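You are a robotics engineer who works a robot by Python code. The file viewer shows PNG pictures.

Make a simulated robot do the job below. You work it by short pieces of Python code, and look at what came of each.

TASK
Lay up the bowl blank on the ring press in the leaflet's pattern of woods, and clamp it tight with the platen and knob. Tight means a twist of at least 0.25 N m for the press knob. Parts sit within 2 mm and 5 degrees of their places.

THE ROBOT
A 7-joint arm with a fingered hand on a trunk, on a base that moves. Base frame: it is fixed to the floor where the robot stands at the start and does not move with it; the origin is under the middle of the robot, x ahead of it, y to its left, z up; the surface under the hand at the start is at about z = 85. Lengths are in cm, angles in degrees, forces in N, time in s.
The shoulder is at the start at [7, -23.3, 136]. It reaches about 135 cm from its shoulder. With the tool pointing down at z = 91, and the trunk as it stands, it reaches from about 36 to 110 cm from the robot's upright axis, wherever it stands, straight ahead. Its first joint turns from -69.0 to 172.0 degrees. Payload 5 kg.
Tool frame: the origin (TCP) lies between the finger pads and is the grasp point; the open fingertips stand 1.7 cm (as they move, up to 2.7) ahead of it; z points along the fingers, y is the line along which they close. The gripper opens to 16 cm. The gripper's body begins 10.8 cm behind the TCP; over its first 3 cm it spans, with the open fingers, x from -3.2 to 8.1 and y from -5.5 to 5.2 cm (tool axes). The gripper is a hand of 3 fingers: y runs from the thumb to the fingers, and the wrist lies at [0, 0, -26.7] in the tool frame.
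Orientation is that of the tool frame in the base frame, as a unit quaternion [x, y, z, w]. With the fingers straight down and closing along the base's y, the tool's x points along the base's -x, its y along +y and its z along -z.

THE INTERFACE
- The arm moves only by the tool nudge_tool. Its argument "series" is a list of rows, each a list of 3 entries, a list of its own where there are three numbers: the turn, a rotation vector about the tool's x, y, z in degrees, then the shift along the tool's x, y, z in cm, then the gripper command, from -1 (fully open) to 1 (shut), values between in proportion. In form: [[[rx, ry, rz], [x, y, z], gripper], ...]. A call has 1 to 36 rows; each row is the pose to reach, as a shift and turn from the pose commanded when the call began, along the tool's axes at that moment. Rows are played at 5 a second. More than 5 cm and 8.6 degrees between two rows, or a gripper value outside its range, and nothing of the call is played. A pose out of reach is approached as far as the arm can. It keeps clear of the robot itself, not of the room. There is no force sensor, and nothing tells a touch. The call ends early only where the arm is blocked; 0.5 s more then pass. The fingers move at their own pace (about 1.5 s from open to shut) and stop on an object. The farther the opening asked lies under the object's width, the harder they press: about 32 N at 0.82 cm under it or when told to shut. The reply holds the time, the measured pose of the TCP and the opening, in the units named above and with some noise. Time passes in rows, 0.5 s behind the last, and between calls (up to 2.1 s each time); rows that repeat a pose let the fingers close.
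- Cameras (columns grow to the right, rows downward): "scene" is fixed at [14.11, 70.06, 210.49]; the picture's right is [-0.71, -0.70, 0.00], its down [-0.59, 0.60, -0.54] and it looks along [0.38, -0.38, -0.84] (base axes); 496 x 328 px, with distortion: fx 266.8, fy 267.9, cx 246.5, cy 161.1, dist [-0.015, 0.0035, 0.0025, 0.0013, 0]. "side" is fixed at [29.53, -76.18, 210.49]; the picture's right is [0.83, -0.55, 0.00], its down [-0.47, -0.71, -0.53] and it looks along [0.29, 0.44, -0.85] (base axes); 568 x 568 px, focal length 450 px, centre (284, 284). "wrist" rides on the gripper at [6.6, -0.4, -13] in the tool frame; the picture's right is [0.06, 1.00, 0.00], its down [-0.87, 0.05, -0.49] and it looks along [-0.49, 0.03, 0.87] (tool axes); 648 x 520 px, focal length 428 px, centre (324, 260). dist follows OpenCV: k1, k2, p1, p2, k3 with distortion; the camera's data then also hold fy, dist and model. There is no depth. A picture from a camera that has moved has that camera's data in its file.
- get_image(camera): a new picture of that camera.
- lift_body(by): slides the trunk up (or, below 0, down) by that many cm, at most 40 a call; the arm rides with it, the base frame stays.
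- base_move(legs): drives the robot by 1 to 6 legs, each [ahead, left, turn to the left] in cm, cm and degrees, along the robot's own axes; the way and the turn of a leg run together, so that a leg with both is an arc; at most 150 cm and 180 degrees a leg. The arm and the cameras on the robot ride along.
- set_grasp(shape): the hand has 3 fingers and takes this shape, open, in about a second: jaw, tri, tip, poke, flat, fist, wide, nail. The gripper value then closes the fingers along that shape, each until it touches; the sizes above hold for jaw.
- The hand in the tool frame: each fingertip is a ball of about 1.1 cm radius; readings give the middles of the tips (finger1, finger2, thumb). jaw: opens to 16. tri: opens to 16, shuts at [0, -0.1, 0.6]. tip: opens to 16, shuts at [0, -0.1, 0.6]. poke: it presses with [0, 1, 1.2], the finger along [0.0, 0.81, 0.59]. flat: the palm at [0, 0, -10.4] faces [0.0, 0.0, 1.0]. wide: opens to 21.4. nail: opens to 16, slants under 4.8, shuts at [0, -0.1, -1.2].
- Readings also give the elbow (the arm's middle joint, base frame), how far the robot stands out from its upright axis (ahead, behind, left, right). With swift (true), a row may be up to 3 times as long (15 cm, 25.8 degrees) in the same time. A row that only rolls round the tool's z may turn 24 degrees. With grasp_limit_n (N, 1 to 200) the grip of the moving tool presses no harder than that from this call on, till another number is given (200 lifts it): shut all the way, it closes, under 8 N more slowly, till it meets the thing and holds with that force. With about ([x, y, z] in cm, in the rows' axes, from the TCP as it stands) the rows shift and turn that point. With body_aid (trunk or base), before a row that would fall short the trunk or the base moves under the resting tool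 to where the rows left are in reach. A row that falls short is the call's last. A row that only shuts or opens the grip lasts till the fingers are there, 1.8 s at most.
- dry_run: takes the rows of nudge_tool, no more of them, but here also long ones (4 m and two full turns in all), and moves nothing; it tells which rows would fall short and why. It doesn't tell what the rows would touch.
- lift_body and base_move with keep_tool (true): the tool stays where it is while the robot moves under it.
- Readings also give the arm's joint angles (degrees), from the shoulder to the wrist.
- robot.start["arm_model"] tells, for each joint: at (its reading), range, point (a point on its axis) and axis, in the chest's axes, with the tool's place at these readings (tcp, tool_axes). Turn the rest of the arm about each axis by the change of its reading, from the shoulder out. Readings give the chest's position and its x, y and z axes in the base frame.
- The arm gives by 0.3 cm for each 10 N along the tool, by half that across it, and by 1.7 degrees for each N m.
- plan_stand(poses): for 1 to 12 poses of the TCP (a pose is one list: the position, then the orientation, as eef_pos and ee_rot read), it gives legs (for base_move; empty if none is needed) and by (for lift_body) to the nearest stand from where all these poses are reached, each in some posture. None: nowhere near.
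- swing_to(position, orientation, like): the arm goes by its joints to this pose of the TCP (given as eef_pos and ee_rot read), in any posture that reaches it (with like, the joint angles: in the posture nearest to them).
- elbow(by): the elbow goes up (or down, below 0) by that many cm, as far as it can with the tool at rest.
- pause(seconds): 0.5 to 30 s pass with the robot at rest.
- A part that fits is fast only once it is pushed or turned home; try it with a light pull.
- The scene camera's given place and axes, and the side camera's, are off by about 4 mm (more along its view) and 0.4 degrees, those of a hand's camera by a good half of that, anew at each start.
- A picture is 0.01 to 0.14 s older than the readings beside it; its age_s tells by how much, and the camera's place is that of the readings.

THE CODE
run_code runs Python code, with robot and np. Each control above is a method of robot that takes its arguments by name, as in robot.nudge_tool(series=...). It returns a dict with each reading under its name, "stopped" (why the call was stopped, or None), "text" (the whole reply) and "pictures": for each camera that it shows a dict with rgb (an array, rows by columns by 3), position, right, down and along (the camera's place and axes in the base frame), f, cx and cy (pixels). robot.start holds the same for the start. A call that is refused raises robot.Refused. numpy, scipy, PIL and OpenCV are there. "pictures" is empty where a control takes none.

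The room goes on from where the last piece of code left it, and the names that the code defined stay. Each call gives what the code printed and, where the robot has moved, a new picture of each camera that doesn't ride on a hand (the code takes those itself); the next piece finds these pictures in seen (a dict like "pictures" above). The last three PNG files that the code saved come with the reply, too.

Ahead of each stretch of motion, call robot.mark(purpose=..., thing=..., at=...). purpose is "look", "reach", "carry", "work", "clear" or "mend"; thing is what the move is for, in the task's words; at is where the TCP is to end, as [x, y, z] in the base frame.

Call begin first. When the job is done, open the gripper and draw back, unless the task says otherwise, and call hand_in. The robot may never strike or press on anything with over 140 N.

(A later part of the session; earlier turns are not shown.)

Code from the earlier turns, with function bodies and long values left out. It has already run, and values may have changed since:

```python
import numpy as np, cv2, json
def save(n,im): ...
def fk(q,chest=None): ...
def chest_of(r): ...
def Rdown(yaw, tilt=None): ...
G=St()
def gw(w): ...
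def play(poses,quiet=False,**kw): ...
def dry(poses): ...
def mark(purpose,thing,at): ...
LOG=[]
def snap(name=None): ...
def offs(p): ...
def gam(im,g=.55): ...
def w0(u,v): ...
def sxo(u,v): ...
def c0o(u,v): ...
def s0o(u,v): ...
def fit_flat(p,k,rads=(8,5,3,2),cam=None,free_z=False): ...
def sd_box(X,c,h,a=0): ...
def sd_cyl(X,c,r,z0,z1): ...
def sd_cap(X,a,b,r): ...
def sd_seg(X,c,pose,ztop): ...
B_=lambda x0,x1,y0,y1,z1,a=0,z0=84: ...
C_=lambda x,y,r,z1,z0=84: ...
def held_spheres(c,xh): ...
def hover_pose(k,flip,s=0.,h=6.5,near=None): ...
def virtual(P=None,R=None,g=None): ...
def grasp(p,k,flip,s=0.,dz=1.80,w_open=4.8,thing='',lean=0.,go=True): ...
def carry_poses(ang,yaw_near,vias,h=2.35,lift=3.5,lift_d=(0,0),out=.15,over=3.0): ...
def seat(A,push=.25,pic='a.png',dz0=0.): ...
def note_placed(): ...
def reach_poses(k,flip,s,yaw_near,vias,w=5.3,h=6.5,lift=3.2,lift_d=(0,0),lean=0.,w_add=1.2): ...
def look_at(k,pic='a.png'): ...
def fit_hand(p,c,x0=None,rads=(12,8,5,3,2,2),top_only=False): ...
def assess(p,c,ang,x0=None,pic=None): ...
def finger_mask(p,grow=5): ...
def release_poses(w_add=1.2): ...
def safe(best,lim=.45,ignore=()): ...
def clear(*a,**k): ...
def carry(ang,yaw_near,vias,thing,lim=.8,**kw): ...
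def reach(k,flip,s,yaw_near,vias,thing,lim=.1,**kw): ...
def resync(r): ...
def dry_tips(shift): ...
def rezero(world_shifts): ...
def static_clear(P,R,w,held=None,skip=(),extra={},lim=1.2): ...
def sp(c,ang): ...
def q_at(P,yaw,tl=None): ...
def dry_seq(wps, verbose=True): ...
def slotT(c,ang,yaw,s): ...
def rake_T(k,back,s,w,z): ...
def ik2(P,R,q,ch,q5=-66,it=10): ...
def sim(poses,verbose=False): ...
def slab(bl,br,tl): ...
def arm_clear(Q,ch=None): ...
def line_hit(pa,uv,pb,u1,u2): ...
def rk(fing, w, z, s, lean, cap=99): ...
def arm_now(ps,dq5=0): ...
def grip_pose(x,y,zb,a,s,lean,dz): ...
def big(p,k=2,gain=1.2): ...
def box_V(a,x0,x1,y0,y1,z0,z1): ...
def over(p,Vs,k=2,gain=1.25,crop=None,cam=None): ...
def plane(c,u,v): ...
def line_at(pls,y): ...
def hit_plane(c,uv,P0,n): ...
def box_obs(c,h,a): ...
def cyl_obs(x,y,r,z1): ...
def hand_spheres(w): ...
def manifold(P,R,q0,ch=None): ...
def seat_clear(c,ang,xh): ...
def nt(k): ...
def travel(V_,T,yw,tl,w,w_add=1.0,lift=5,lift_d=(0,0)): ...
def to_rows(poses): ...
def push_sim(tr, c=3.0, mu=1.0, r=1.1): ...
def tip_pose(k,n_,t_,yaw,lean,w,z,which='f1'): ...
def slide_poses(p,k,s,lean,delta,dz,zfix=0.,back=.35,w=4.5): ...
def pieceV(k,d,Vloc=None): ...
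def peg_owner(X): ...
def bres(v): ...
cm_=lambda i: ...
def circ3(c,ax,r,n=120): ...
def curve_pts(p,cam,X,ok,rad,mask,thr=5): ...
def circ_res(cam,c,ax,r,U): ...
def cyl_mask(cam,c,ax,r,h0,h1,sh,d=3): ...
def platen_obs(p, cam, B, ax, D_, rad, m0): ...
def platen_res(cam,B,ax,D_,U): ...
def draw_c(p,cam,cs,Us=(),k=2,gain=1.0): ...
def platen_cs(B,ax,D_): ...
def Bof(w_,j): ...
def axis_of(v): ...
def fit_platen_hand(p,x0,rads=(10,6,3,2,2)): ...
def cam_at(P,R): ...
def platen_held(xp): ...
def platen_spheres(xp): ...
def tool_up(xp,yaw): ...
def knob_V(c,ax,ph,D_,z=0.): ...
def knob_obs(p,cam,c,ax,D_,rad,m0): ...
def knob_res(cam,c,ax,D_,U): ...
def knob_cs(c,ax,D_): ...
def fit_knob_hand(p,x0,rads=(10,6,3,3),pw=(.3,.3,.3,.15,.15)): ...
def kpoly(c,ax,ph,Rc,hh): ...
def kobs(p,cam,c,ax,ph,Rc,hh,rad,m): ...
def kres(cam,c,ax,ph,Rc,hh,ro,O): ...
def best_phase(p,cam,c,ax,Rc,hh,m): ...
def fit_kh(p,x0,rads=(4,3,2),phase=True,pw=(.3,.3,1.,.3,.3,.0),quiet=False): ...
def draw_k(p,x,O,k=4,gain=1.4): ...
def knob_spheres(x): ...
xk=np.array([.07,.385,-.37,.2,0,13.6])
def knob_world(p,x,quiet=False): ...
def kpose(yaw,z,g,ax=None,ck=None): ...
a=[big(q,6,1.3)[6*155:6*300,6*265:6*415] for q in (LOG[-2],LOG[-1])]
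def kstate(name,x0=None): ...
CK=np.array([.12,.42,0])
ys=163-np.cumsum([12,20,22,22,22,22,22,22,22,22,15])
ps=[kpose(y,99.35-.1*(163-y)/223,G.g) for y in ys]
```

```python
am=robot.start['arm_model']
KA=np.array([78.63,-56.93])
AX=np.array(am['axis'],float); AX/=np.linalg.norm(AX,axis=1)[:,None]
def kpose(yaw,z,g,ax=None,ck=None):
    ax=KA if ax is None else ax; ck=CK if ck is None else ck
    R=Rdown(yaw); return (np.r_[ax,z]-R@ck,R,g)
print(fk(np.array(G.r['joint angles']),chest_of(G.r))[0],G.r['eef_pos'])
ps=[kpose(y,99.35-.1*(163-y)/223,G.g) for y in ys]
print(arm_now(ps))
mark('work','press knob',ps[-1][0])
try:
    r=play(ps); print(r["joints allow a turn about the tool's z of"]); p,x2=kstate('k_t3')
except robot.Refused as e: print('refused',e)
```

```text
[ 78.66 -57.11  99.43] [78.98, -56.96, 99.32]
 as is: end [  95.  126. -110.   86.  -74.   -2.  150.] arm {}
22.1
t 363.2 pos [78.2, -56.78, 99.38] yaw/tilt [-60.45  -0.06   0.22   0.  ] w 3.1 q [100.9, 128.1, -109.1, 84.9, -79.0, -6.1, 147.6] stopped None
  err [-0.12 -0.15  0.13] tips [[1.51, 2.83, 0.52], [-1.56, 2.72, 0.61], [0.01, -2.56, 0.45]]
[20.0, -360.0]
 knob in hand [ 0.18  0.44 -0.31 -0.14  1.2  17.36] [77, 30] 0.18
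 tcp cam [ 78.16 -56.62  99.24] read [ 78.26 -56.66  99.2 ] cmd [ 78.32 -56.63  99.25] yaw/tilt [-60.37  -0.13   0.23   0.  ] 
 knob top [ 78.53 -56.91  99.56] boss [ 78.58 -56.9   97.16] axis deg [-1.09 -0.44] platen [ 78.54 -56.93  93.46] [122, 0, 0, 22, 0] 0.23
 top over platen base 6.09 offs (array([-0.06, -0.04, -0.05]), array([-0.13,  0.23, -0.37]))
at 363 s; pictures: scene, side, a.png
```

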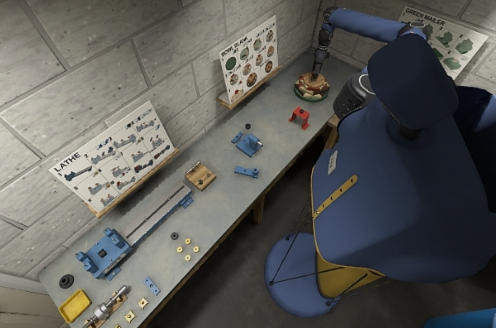

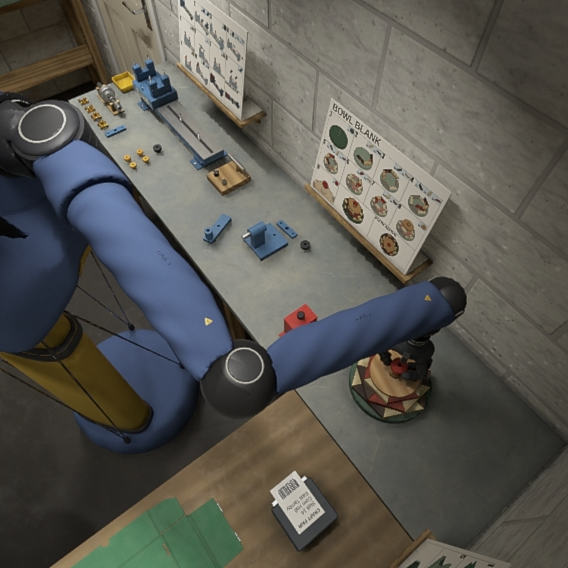

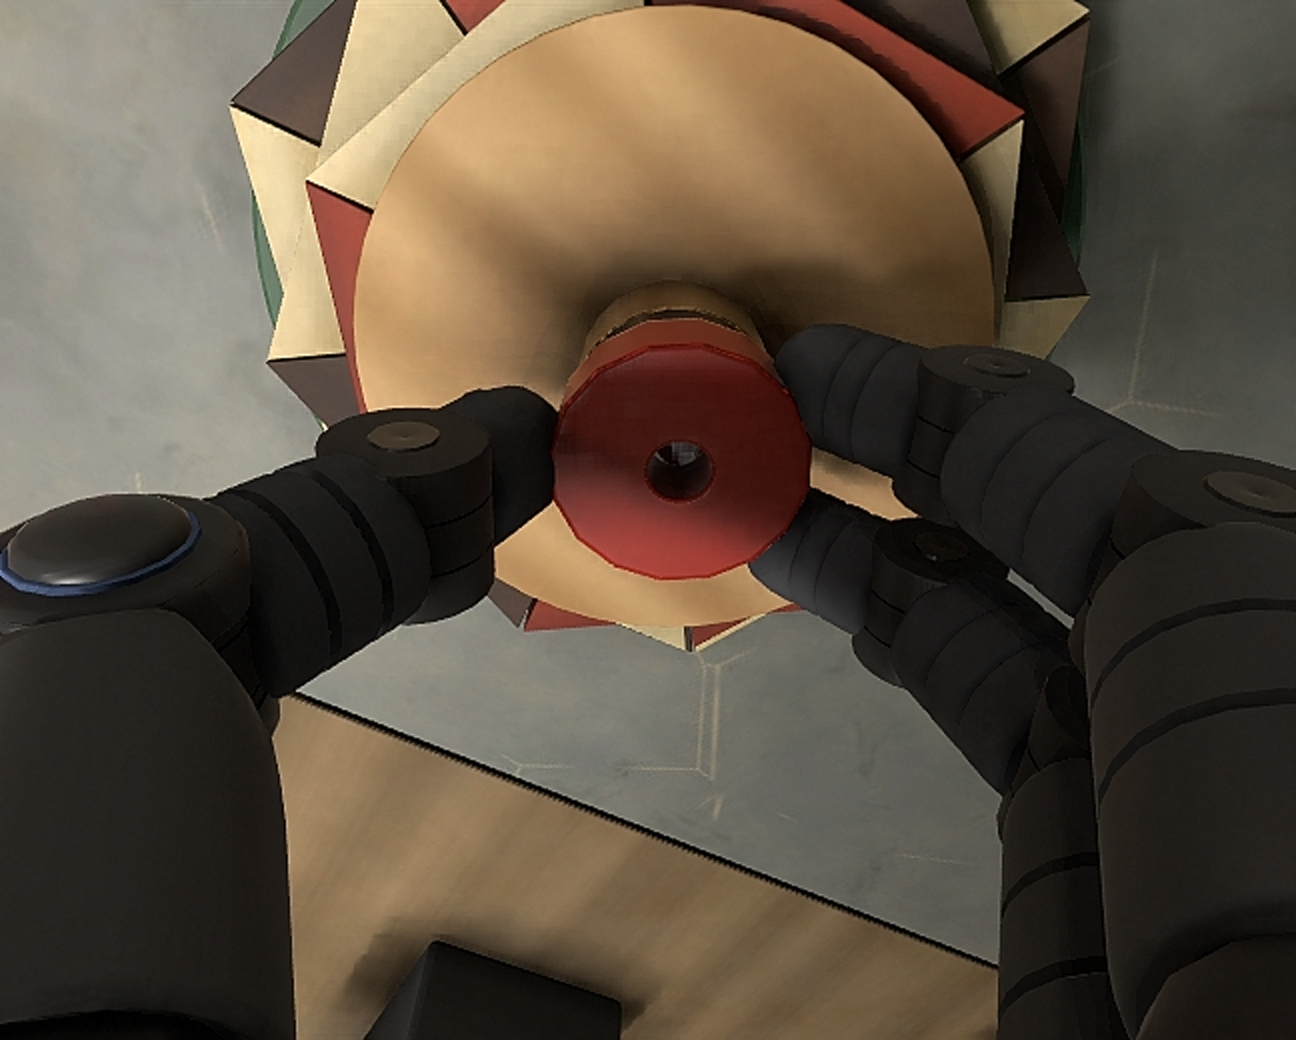

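```python
def steps(total,mx=23.5,ease=(.55,)):
    e=list(ease); n=int(np.ceil(abs(total)/mx-2*sum(e))); w=np.array(e+[1]*n+e[::-1]); return np.cumsum(w)/w.sum()*total
def rewind(y1,z1,wo=5.6,wg=3.0,**kw):
    y0=G.yaw; z0=G.P[2]; ys=y0+steps(y1-y0)
    ps=[(G.P.copy(),G.R.copy(),gw(wo))]+[kpose(y,z0+(z1-z0)*(y-y0)/(y1-y0),gw(wo)) for y in ys]
    ps.append((ps[-1][0],ps[-1][1],gw(wg)))
    clear(ps,skip=('rod',),lim=2); assert safe(G.best,.4)
    mark('reach','press knob',ps[-1][0]); return play(ps,**kw)
def stroke(y1,dz=None,**kw):
    y0=G.yaw; z0=G.P[2]; ys=y0+steps(y1-y0,22); dz=(y1-y0)/360*.15 if dz is None else dz
    ps=[kpose(y,z0+dz*(y-y0)/(y1-y0),G.g) for y in ys]
    clear(ps,skip=('rod',),lim=2); assert safe(G.best,.4)
    mark('work','press knob',ps[-1][0]); return play(ps,**kw)
KA=np.array([78.62,-56.94])
print(G.yaw, steps(322))
r=rewind(262,99.32); print(r["joints allow a turn about the tool's z of"]); p,x2=kstate('k_g2')
```

```text
-60.0 [ 12.56  35.4   58.23  81.07 103.91 126.74 149.58 172.42 195.26 218.09 240.93 263.77 286.6  309.44 322.  ]
 clearance {'platen': (1.22, 16, 'hand0')}
t 369.0 pos [78.41, -56.61, 99.2] yaw/tilt [261.98   0.24   0.21   0.  ] w 3.64 q [37.7, 117.8, -103.1, 91.6, -27.6, 20.1, -149.1] stopped None
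  err [-0.15 -0.1  -0.12] tips [[1.49, 2.94, 0.57], [-1.57, 2.6, 0.51], [-0.01, -2.5, 0.26]]
[350.0, -50.0]
 knob in hand [ 0.16  0.45 -0.36  0.02  0.71 10.25] [75, 30] 0.14
 tcp cam [ 78.48 -56.45  99.15] read [ 78.51 -56.41  99.19] cmd [ 78.56 -56.51  99.32] yaw/tilt [261.91   0.17   0.14   0.  ] 
 knob top [ 78.58 -56.92  99.5 ] boss [ 78.6  -56.91  97.1 ] axis deg [-0.55 -0.14] platen [ 78.56 -56.96  93.43] [124, 0, 0, 20, 0] 0.22
 top over platen base 6.07 offs (array([-0.05,  0.09, -0.13]), array([ 0.17,  0.14, -0.09]))
at 369 s; pictures: scene, side, a.png
```

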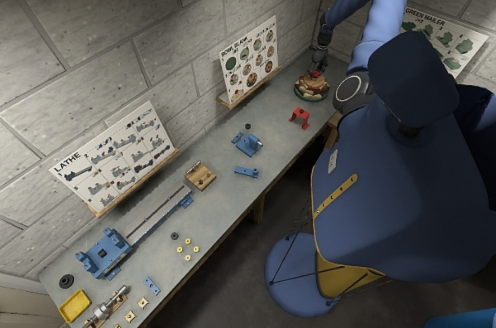

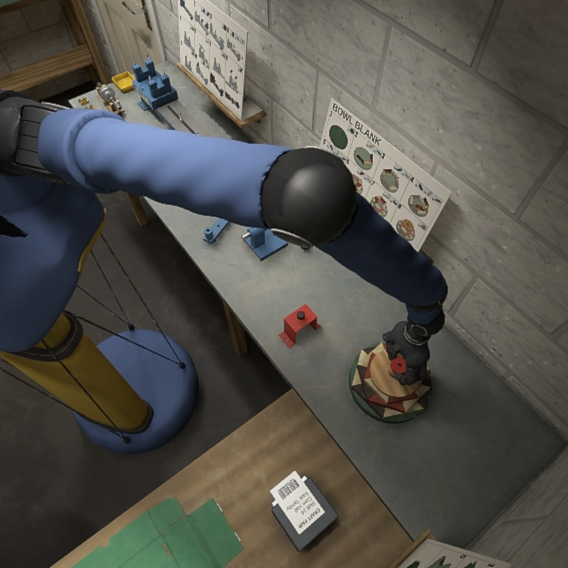

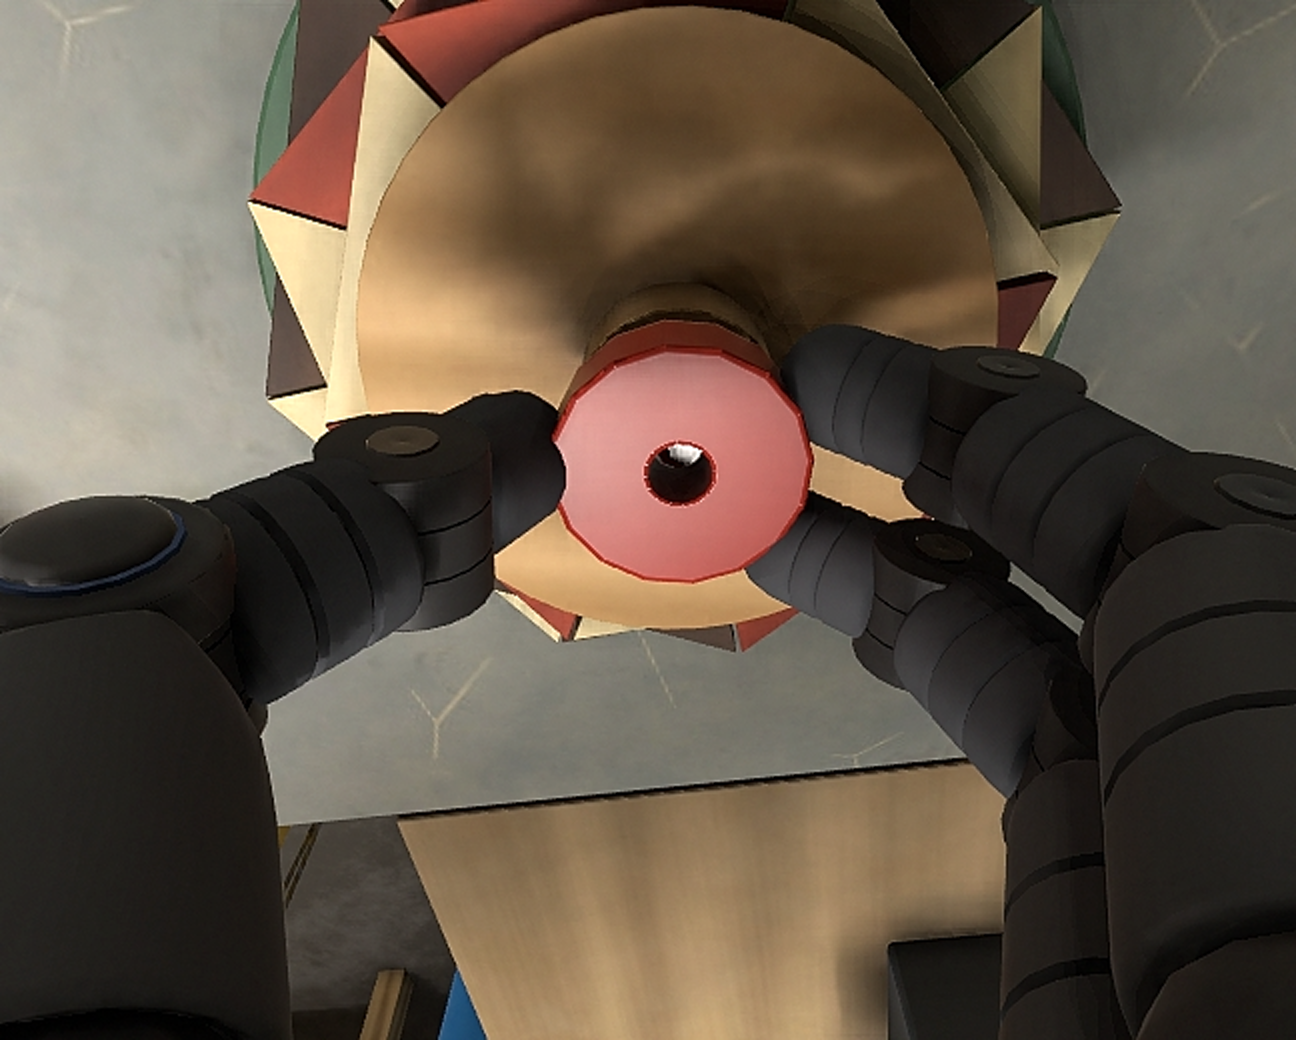

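```python
print(G.r['elbow'], arm_clear([np.array(G.r['joint angles'])]))
r=stroke(-62); print(r["joints allow a turn about the tool's z of"],r['elbow']); p,x2=kstate('k_t4')
```

```text
arm {}
[52.19, -45.15, 169.64] 22.5
 clearance {'platen': (1.09, 15, 'hand0')}
t 372.7 pos [78.32, -56.85, 99.23] yaw/tilt [-62.34   0.14  -0.08   0.  ] w 3.47 q [96.1, 127.3, -109.8, 85.7, -74.4, -2.7, 150.9] stopped None
  err [ 0.   -0.22  0.05] tips [[1.49, 2.94, 0.57], [-1.55, 2.59, 0.65], [0.04, -2.54, 0.4]]
[20.0, -360.0] [36.74, -52.31, 147.12]
 knob in hand [ 0.2   0.42 -0.29  0.    0.69 10.64] [76, 30] 0.17
 tcp cam [ 78.16 -56.65  99.11] read [ 78.35 -56.71  99.04] cmd [ 78.32 -56.63  99.18] yaw/tilt [-62.35   0.09  -0.18   0.  ] 
 knob top [ 78.54 -56.93  99.41] boss [ 78.57 -56.91  97.01] axis deg [-0.92 -0.53] platen [ 78.54 -56.93  93.45] [123, 0, 0, 16, 0] 0.24
 top over platen base 5.96 offs (array([ 0.04, -0.09, -0.15]), array([ 0.09, -0.18, -0.35]))
at 373 s; pictures: scene, side, a.png
```

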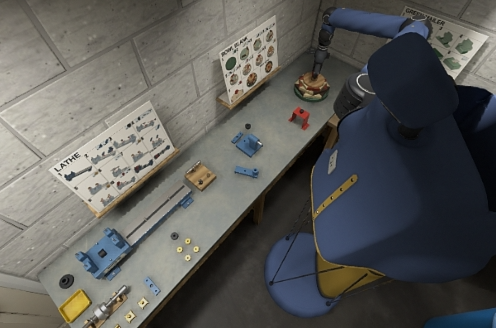

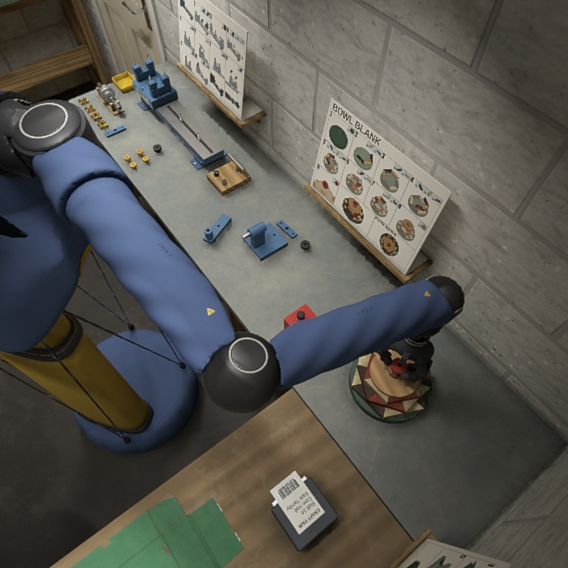

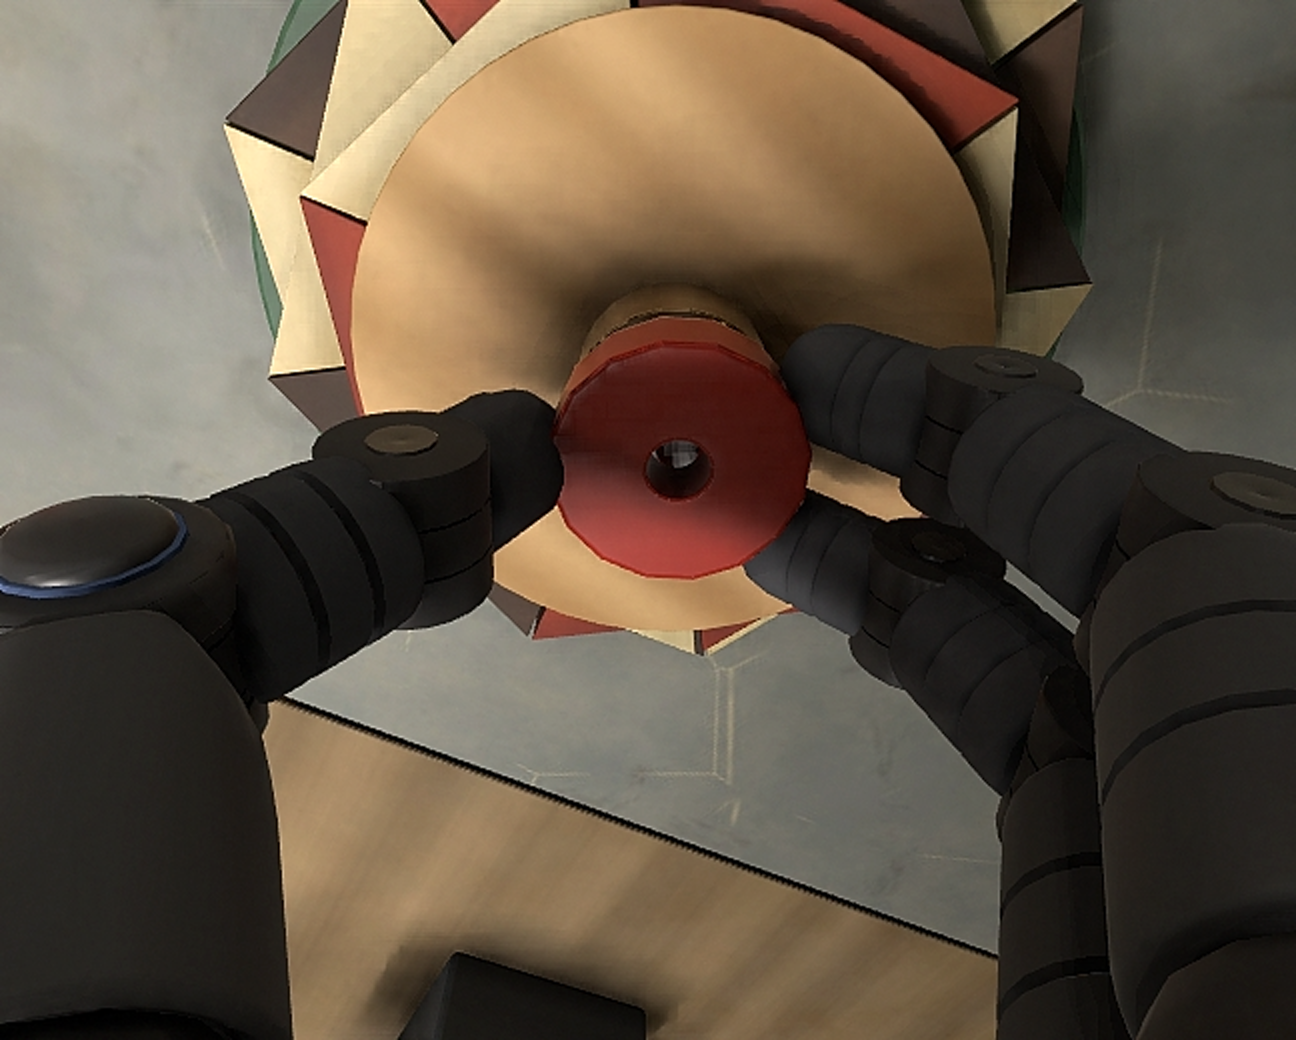

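```python
r=rewind(264,99.22); p,x2=kstate('k_g3'); print(r['elbow'])
r=stroke(-64); print(r["joints allow a turn about the tool's z of"],r['elbow']); p,x2=kstate('k_t5')
```

```text
clearance {'platen': (1.12, 16, 'hand0')}
t 378.2 pos [78.5, -56.56, 99.13] yaw/tilt [264.04  -0.1    0.35   0.  ] w 3.69 q [28.0, 117.1, -100.3, 92.2, -20.5, 21.3, -146.9] stopped None
  err [-0.04 -0.05 -0.09] tips [[1.53, 2.85, 0.56], [-1.51, 2.67, 0.51], [0.05, -2.5, 0.27]]
 knob in hand [ 0.14  0.42 -0.32  0.05  0.76  0.08] [82, 30] 0.14
 tcp cam [ 78.49 -56.5   99.04] read [ 78.61 -56.58  99.15] cmd [ 78.54 -56.51  99.22] yaw/tilt [263.94  -0.08   0.39   0.  ] 
 knob top [ 78.59 -56.93  99.36] boss [ 78.61 -56.93  96.96] axis deg [-0.36  0.01] platen [ 78.56 -56.96  93.43] [123, 0, 0, 19, 0] 0.18
 top over platen base 5.93 offs (array([ 0.07, -0.07, -0.07]), array([-0.08,  0.39, -0.06]))
[55.0, -43.17, 171.01]
 clearance {'platen': (0.99, 15, 'hand0')}
t 381.8 pos [78.29, -56.72, 98.98] yaw/tilt [-64.23  -0.04  -0.36  -0.  ] w 3.48 q [92.8, 126.7, -109.8, 86.5, -71.8, -1.0, 154.2] stopped None
  err [-0.04 -0.1  -0.1 ] tips [[1.55, 2.88, 0.67], [-1.5, 2.68, 0.61], [-0.08, -2.56, 0.45]]
[20.0, -360.0] [36.82, -52.61, 148.64]
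 knob in hand [ 0.13  0.41 -0.28  0.02  1.26 22.32] [82, 30] 0.18
 tcp cam [ 78.24 -56.61  99.  ] read [ 78.39 -56.71  98.97] cmd [ 78.33 -56.62  99.08] yaw/tilt [-64.26  -0.16  -0.27  -0.  ] 
 knob top [ 78.53 -56.92  99.29] boss [ 78.6  -56.9   96.89] axis deg [-1.59 -0.59] platen [ 78.54 -56.93  93.47] [131, 0, 0, 18, 0] 0.19
 top over platen base 5.82 offs (array([ 0.06, -0.09, -0.11]), array([-0.16, -0.27, -0.26]))
at 382 s; pictures: scene, side, a.png
```

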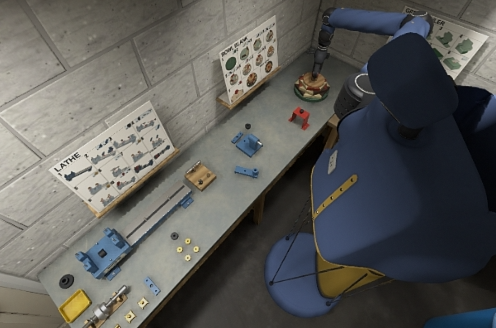

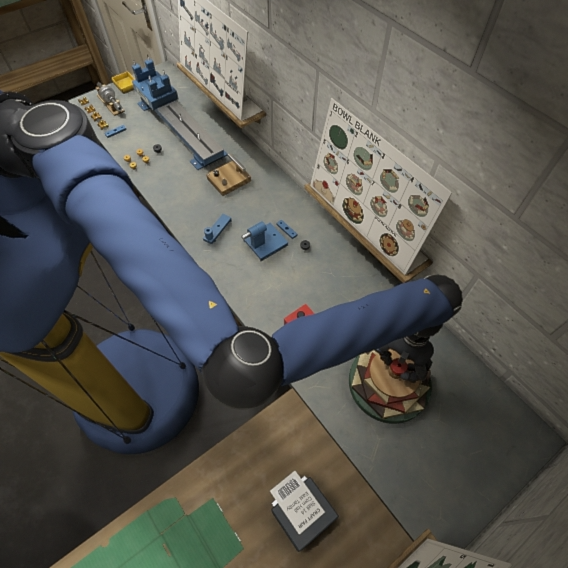

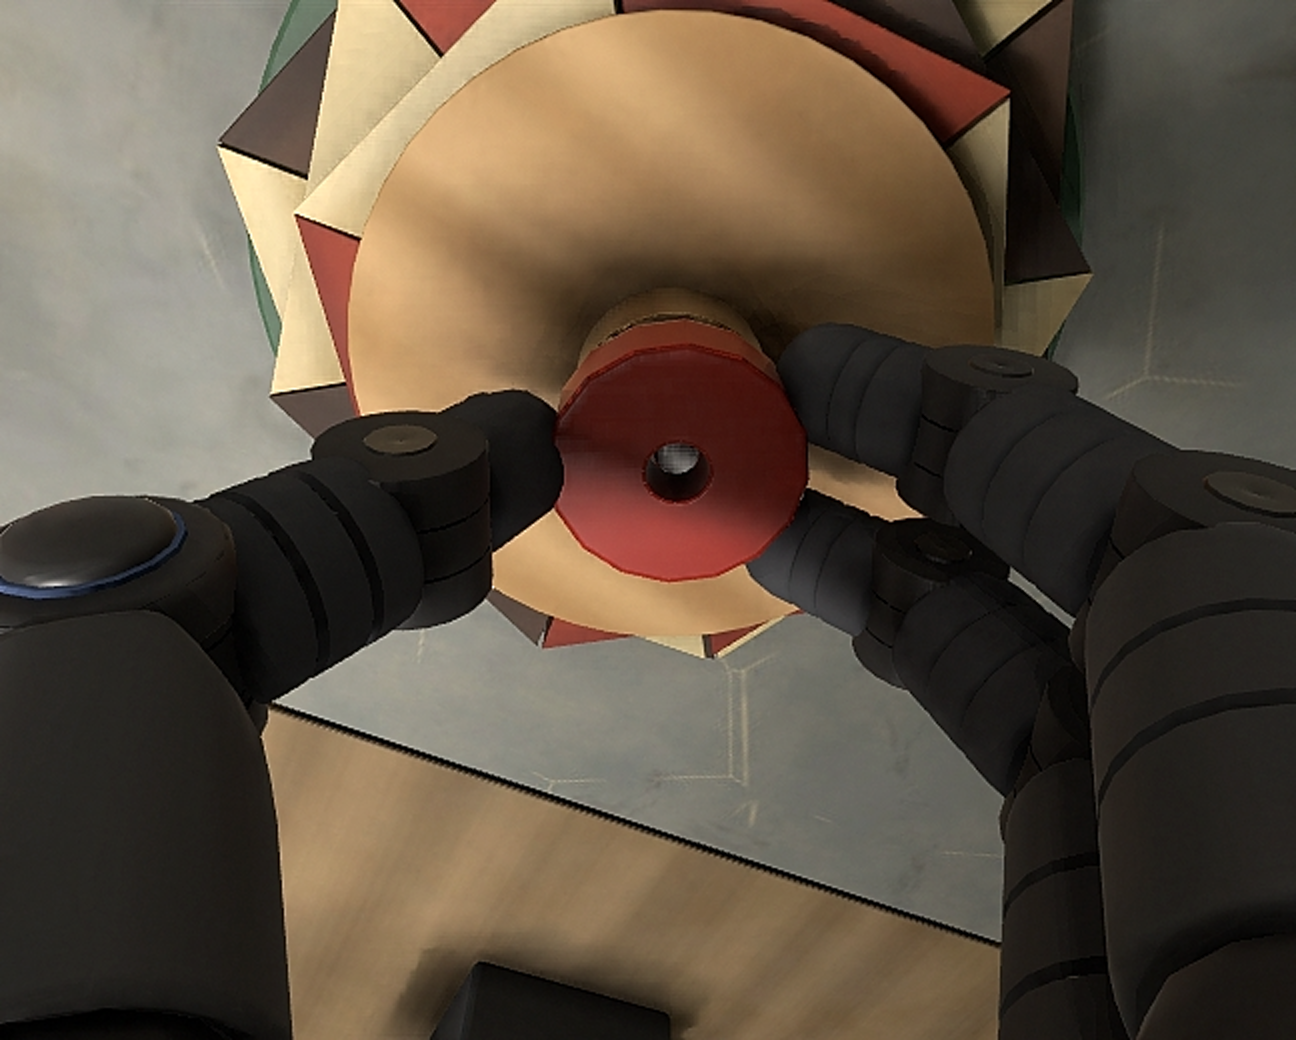

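```python
r=rewind(264,99.10,grasp_limit_n=16); p,x2=kstate('k_g4'); print(r['elbow']); ph0=x2[5]
r=stroke(73); p,x2=kstate('k_t6'); print('slip',(x2[5]-ph0+11.25)%22.5-11.25)
```

```text
clearance {'platen': (1.01, 16, 'hand0')}
t 387.6 pos [78.56, -56.57, 98.98] yaw/tilt [263.93   0.11  -0.01   0.  ] w 3.57 q [23.0, 116.5, -99.4, 92.3, -15.5, 21.8, -144.3] stopped None
  err [ 0.02 -0.06 -0.12] tips [[1.48, 2.92, 0.68], [-1.45, 2.89, 0.64], [-0.03, -2.69, 0.45]]
 knob in hand [ 0.11  0.47 -0.27  0.12  0.52  9.62] [83, 30] 0.16
 tcp cam [ 78.53 -56.47  98.95] read [ 78.72 -56.61  98.92] cmd [ 78.54 -56.51  99.1 ] yaw/tilt [263.84   0.1   -0.09   0.  ] 
 knob top [ 78.59 -56.95  99.22] boss [ 78.61 -56.93  96.82] axis deg [-0.58 -0.35] platen [ 78.57 -56.97  93.43] [134, 0, 0, 22, 0] 0.14
 top over platen base 5.78 offs (array([ 0.17, -0.1 , -0.18]), array([ 0.1 , -0.09, -0.16]))
[56.91, -42.11, 171.65]
 clearance {'platen': (0.92, 9, 'hand0')}
t 390.3 pos [78.65, -57.41, 98.86] yaw/tilt [72.98  0.19 -0.26  0.  ] w 3.58 q [67.4, 121.2, -109.8, 88.1, -50.6, 12.4, 26.3] stopped None
  err [ 0.04 -0.03 -0.16] tips [[1.45, 2.86, 0.62], [-1.45, 2.89, 0.64], [-0.03, -2.69, 0.45]]
 knob in hand [ 0.06  0.4  -0.18  0.33  0.24 11.  ] [76, 30] 0.2
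 tcp cam [ 78.57 -57.31  98.92] read [ 78.66 -57.33  98.99] cmd [ 78.61 -57.38  99.02] yaw/tilt [73.02  0.16 -0.24  0.  ] 
 knob top [ 78.63 -56.91  99.1 ] boss [ 78.62 -56.92  96.7 ] axis deg [0.28 0.29] platen [ 78.49 -56.94  93.47] [123, 0, 3, 25, 0] 0.15
 top over platen base 5.63 offs (array([ 0.04,  0.05, -0.03]), array([ 0.16, -0.24,  0.02]))
slip 1.3809481547829794
at 390 s; pictures: scene, side, a.png
```

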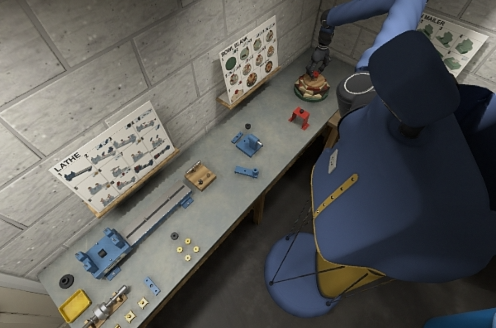

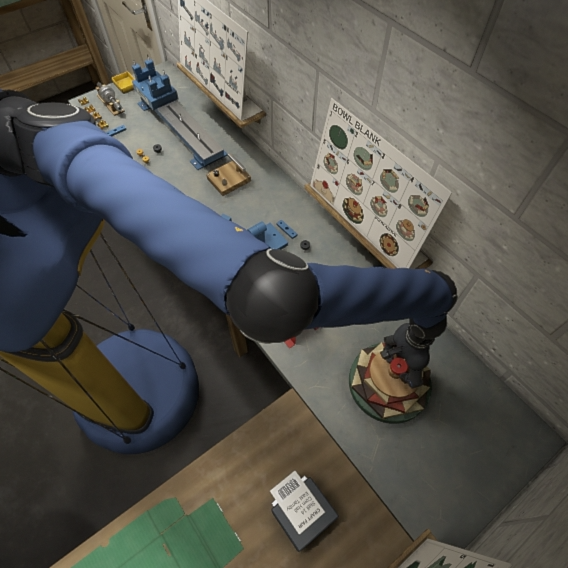

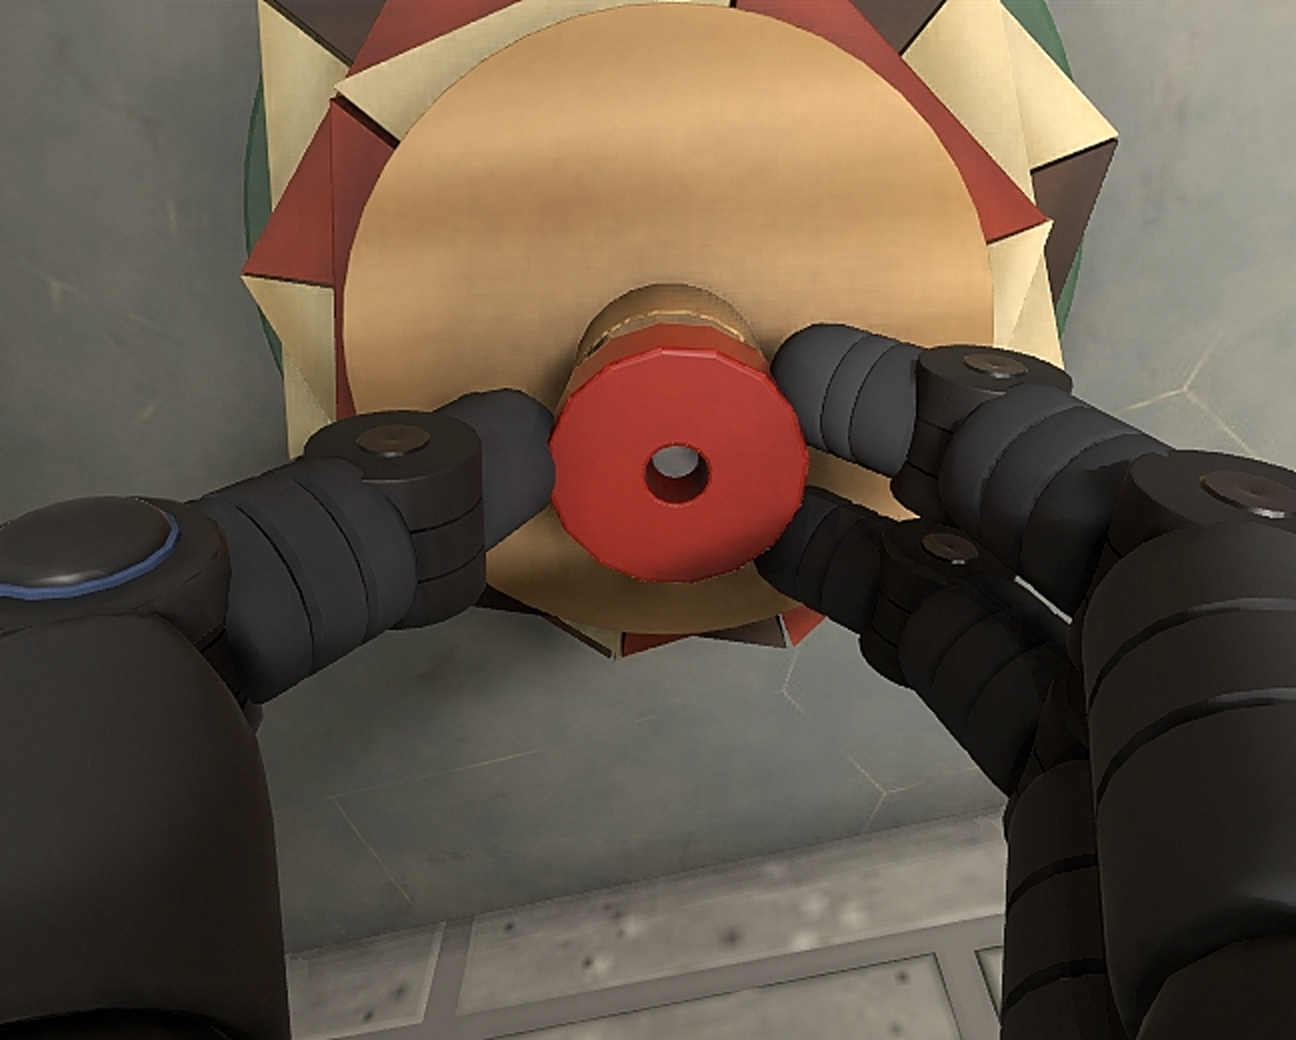

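```python
ph0=x2[5]
r=stroke(-64); p,x2=kstate('k_t7'); print('slip',(x2[5]-ph0+11.25)%22.5-11.25)
```

```text
clearance {'platen': (0.87, 7, 'hand0')}
t 392.3 pos [78.35, -56.73, 98.83] yaw/tilt [-64.35  -0.2   -0.16  -0.  ] w 3.57 q [92.8, 126.6, -110.0, 86.4, -71.7, -1.0, 154.2] stopped None
  err [ 0.02 -0.11 -0.13] tips [[1.45, 2.86, 0.62], [-1.45, 2.89, 0.64], [-0.03, -2.69, 0.45]]
 knob in hand [ 0.09  0.4  -0.25 -0.16  0.92 10.64] [77, 30] 0.18
 tcp cam [ 78.27 -56.62  98.87] read [ 78.45 -56.67  98.84] cmd [ 78.33 -56.62  98.96] yaw/tilt [-64.35  -0.2   -0.25  -0.  ] 
 knob top [ 78.52 -56.94  99.12] boss [ 78.57 -56.93  96.72] axis deg [-1.29 -0.29] platen [ 78.54 -56.94  93.47] [135, 0, 0, 16, 0] 0.2
 top over platen base 5.65 offs (array([ 0.13, -0.05, -0.13]), array([-0.2 , -0.26, -0.35]))
slip -0.35923723941141184
at 392 s; pictures: scene, side, a.png
```

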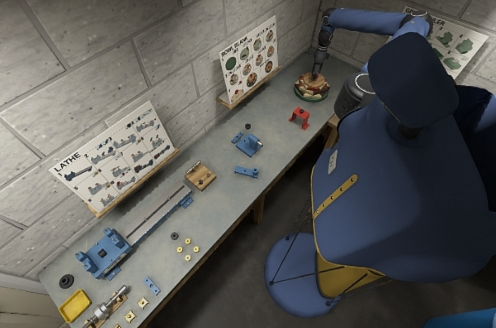

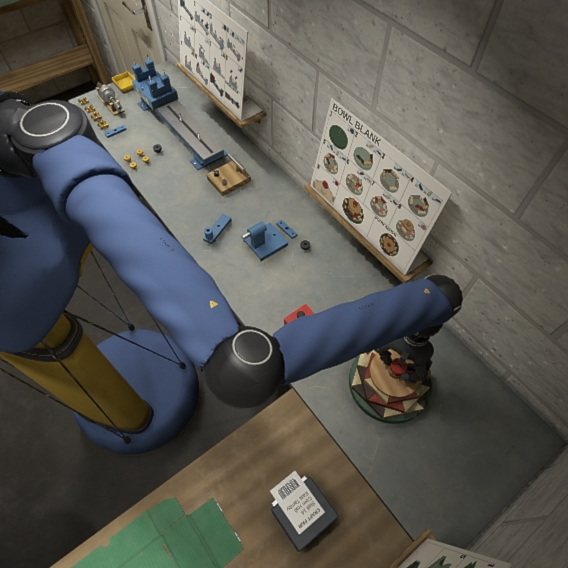

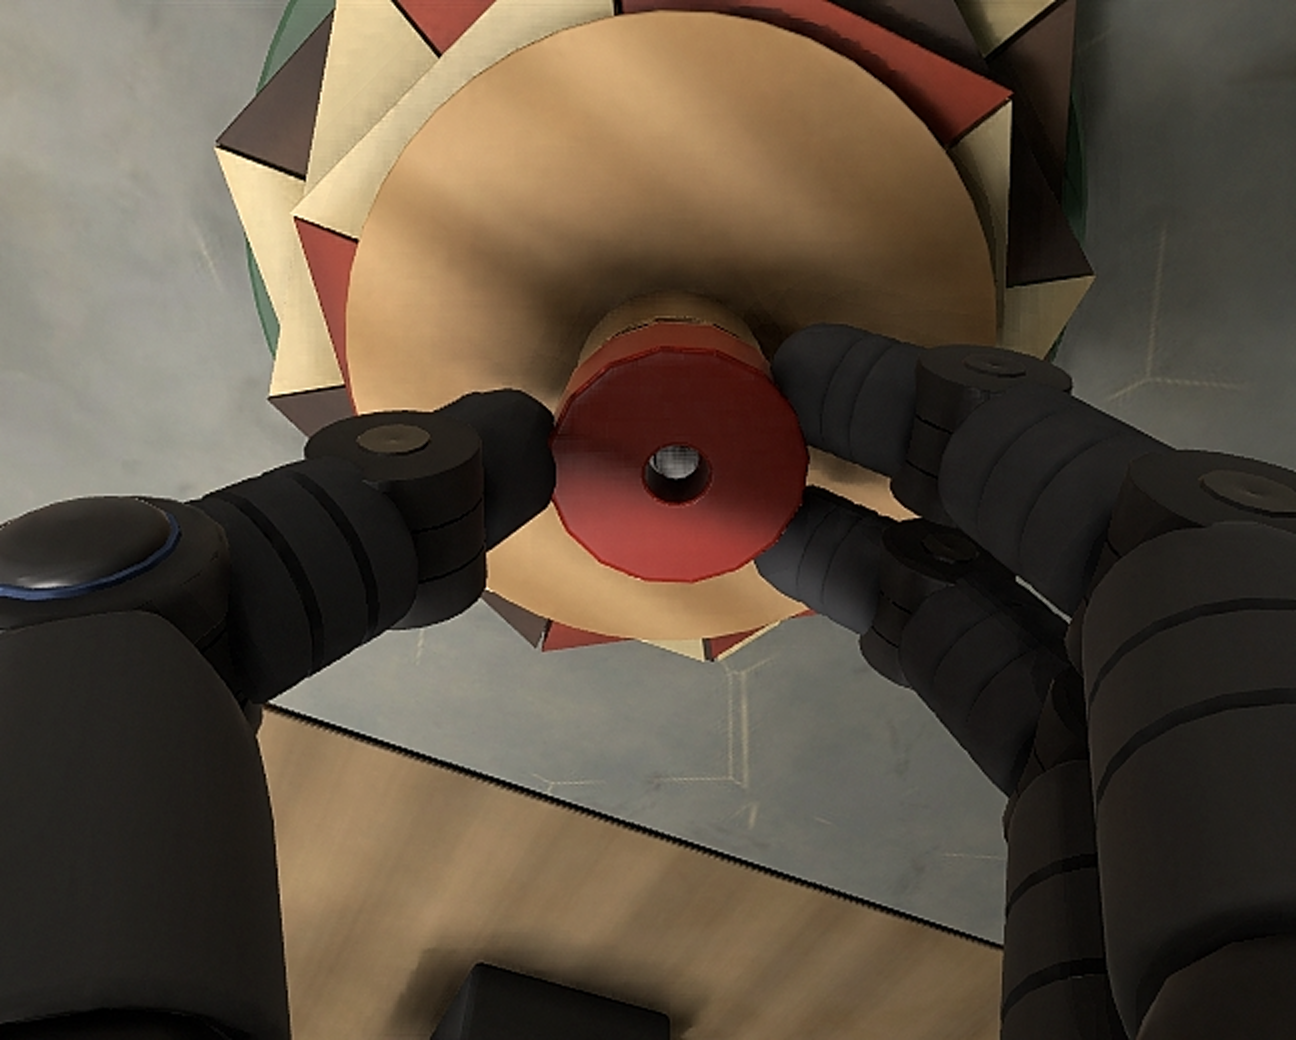

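```python
r=rewind(264,98.97); p,x2=kstate('k_g5'); print(r['elbow'])
for y1 in (152,40,-64):
    ph0=x2[5]; r=stroke(y1); p,x2=kstate('k_t8'); sl=(x2[5]-ph0+11.25)%22.5-11.25; tw=offs(p)[1][2]; print('slip',sl,'twist',tw)
    if abs(sl)>2.5 or tw>.25: break
```

```text
clearance {'platen': (0.88, 16, 'hand0')}
t 398.1 pos [78.61, -56.44, 98.88] yaw/tilt [264.04   0.01   0.11   0.  ] w 3.69 q [22.8, 116.6, -99.1, 92.2, -15.9, 21.9, -144.4] stopped None
  err [ 0.07  0.07 -0.09] tips [[1.59, 2.89, 0.53], [-1.46, 2.84, 0.62], [-0.03, -2.69, 0.45]]
 knob in hand [ 0.07  0.46 -0.27  0.13  0.52 20.39] [83, 30] 0.16
 tcp cam [ 78.56 -56.47  98.8 ] read [ 78.62 -56.36  98.86] cmd [ 78.54 -56.51  98.97] yaw/tilt [263.99   0.07   0.16   0.  ] 
 knob top [ 78.58 -56.93  99.07] boss [ 78.59 -56.93  96.67] axis deg [-0.37 -0.21] platen [ 78.57 -56.96  93.44] [134, 0, 0, 24, 0] 0.18
 top over platen base 5.62 offs (array([ 0.08,  0.15, -0.11]), array([ 0.07,  0.16, -0.01]))
[56.68, -42.28, 171.25]
 clearance {'platen': (0.83, 5, 'hand0')}
t 400.0 pos [78.9, -57.05, 98.77] yaw/tilt [151.75   0.14   0.22   0.  ] w 3.53 q [49.2, 118.3, -106.1, 89.6, -36.9, 18.2, -44.4] stopped None
  err [-0.15 -0.02 -0.15] tips [[1.59, 2.89, 0.53], [-1.46, 2.72, 0.56], [-0.03, -2.69, 0.45]]
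 knob in hand [ 0.1   0.42 -0.27  0.35  0.32 19.98] [83, 30] 0.13
 tcp cam [ 79.06 -57.05  98.76] read [ 79.15 -57.02  98.86] cmd [ 79.05 -57.03  98.92] yaw/tilt [151.92   0.3    0.22   0.  ] 
 knob top [ 78.65 -56.95  99.02] boss [ 78.64 -56.96  96.62] axis deg [0.12 0.27] platen [ 78.55 -57.    93.4 ] [123, 0, 0, 23, 0] 0.19
 top over platen base 5.62 offs (array([ 0.1 ,  0.01, -0.06]), array([ 0.3 ,  0.22, -0.08]))
slip -0.4189260291812644 twist -0.0847160047895971
 clearance {'platen': (0.78, 5, 'hand0')}
t 401.7 pos [78.46, -57.28, 98.76] yaw/tilt [40.1   0.06 -0.41  0.  ] w 3.51 q [74.2, 122.9, -110.1, 87.9, -56.2, 9.3, 56.3] stopped None
  err [ 0.08  0.02 -0.12] tips [[1.52, 2.79, 0.56], [-1.44, 2.73, 0.57], [-0.03, -2.69, 0.45]]
 knob in hand [ 0.08  0.44 -0.18  0.31  0.09  0.43] [65, 30] 0.13
 tcp cam [ 78.38 -57.3   98.73] read [ 78.51 -57.25  98.83] cmd [ 78.38 -57.3   98.88] yaw/tilt [40.07  0.08 -0.35  0.  ] 
 knob top [ 78.67 -56.95  98.91] boss [ 78.66 -56.96  96.51] axis deg [0.17 0.23] platen [ 78.53 -56.94  93.43] [115, 0, 0, 25, 0] 0.2
 top over platen base 5.48 offs (array([ 0.13,  0.05, -0.05]), array([ 0.08, -0.35,  0.07]))
slip 2.9543770206024043 twist 0.07385607466099663
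at 402 s; pictures: scene, side, a.png
```

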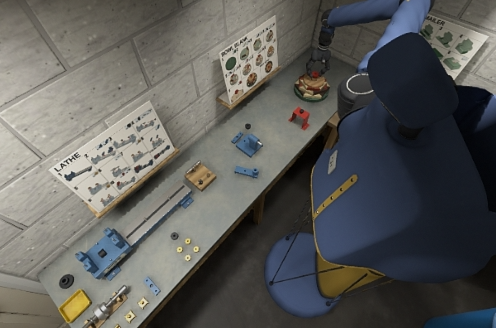

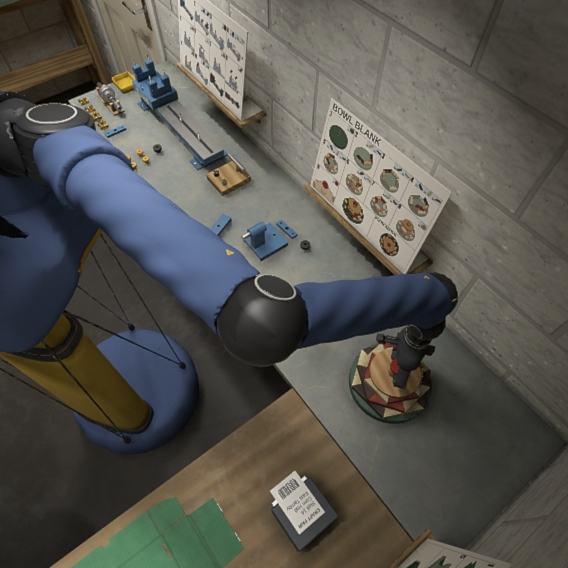

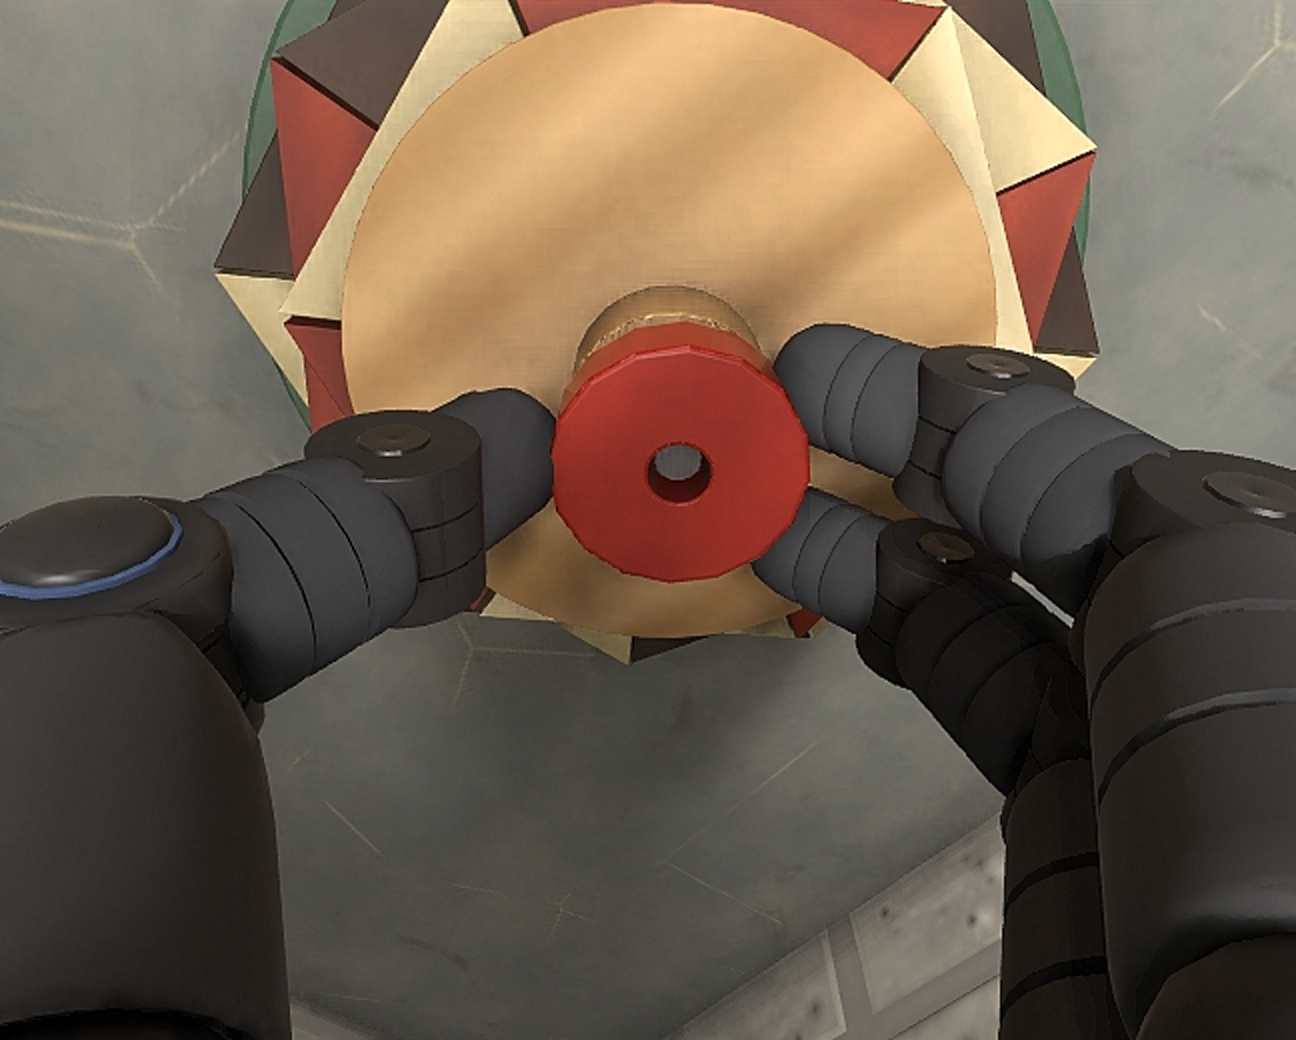

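```python
def small(dy,n=None,dz=0,**kw):
    y0=G.yaw; z0=G.P[2]; n=n or int(np.ceil(abs(dy)/8)); ps=[kpose(y0+dy*(i+1)/n,z0+dz*(i+1)/n,G.g) for i in range(n)]
    mark('work','press knob',ps[-1][0]); return play(ps,**kw)
ph0=x2[5]; r=small(-33,4,-.01); p,x2=kstate('k_t9'); print('slip',(x2[5]-ph0+5)%22.5-5,'twist',offs(p)[1][2])
```

```text
t 403.0 pos [78.32, -56.77, 98.86] yaw/tilt [ 7.54  0.33 -0.14  0.  ] w 3.44 q [81.6, 123.9, -111.3, 87.1, -61.6, 6.0, 86.2] stopped None
  err [ 0.1   0.34 -0.01] tips [[1.47, 2.55, 0.57], [-1.56, 3.01, 0.58], [-0.03, -2.69, 0.45]]
 knob in hand [-0.1   0.32 -0.42  0.    1.2  18.76] [64, 30] 0.26
 tcp cam [ 78.21 -56.78  98.69] read [ 78.35 -56.76  98.81] cmd [ 78.22 -57.11  98.87] yaw/tilt [ 7.58  0.27 -0.06  0.  ] 
 knob top [ 78.55 -56.84  99.11] boss [ 78.54 -56.78  96.71] axis deg [ 0.15 -1.37] platen [ 78.5  -56.93  93.38] [127, 0, 0, 24, 0] 0.18
 top over platen base 5.72 offs (array([ 0.13,  0.35, -0.06]), array([ 0.27, -0.07,  0.58]))
slip -4.170475587183709 twist 0.5785718526595445
at 403 s; pictures: scene, side, a.png
```

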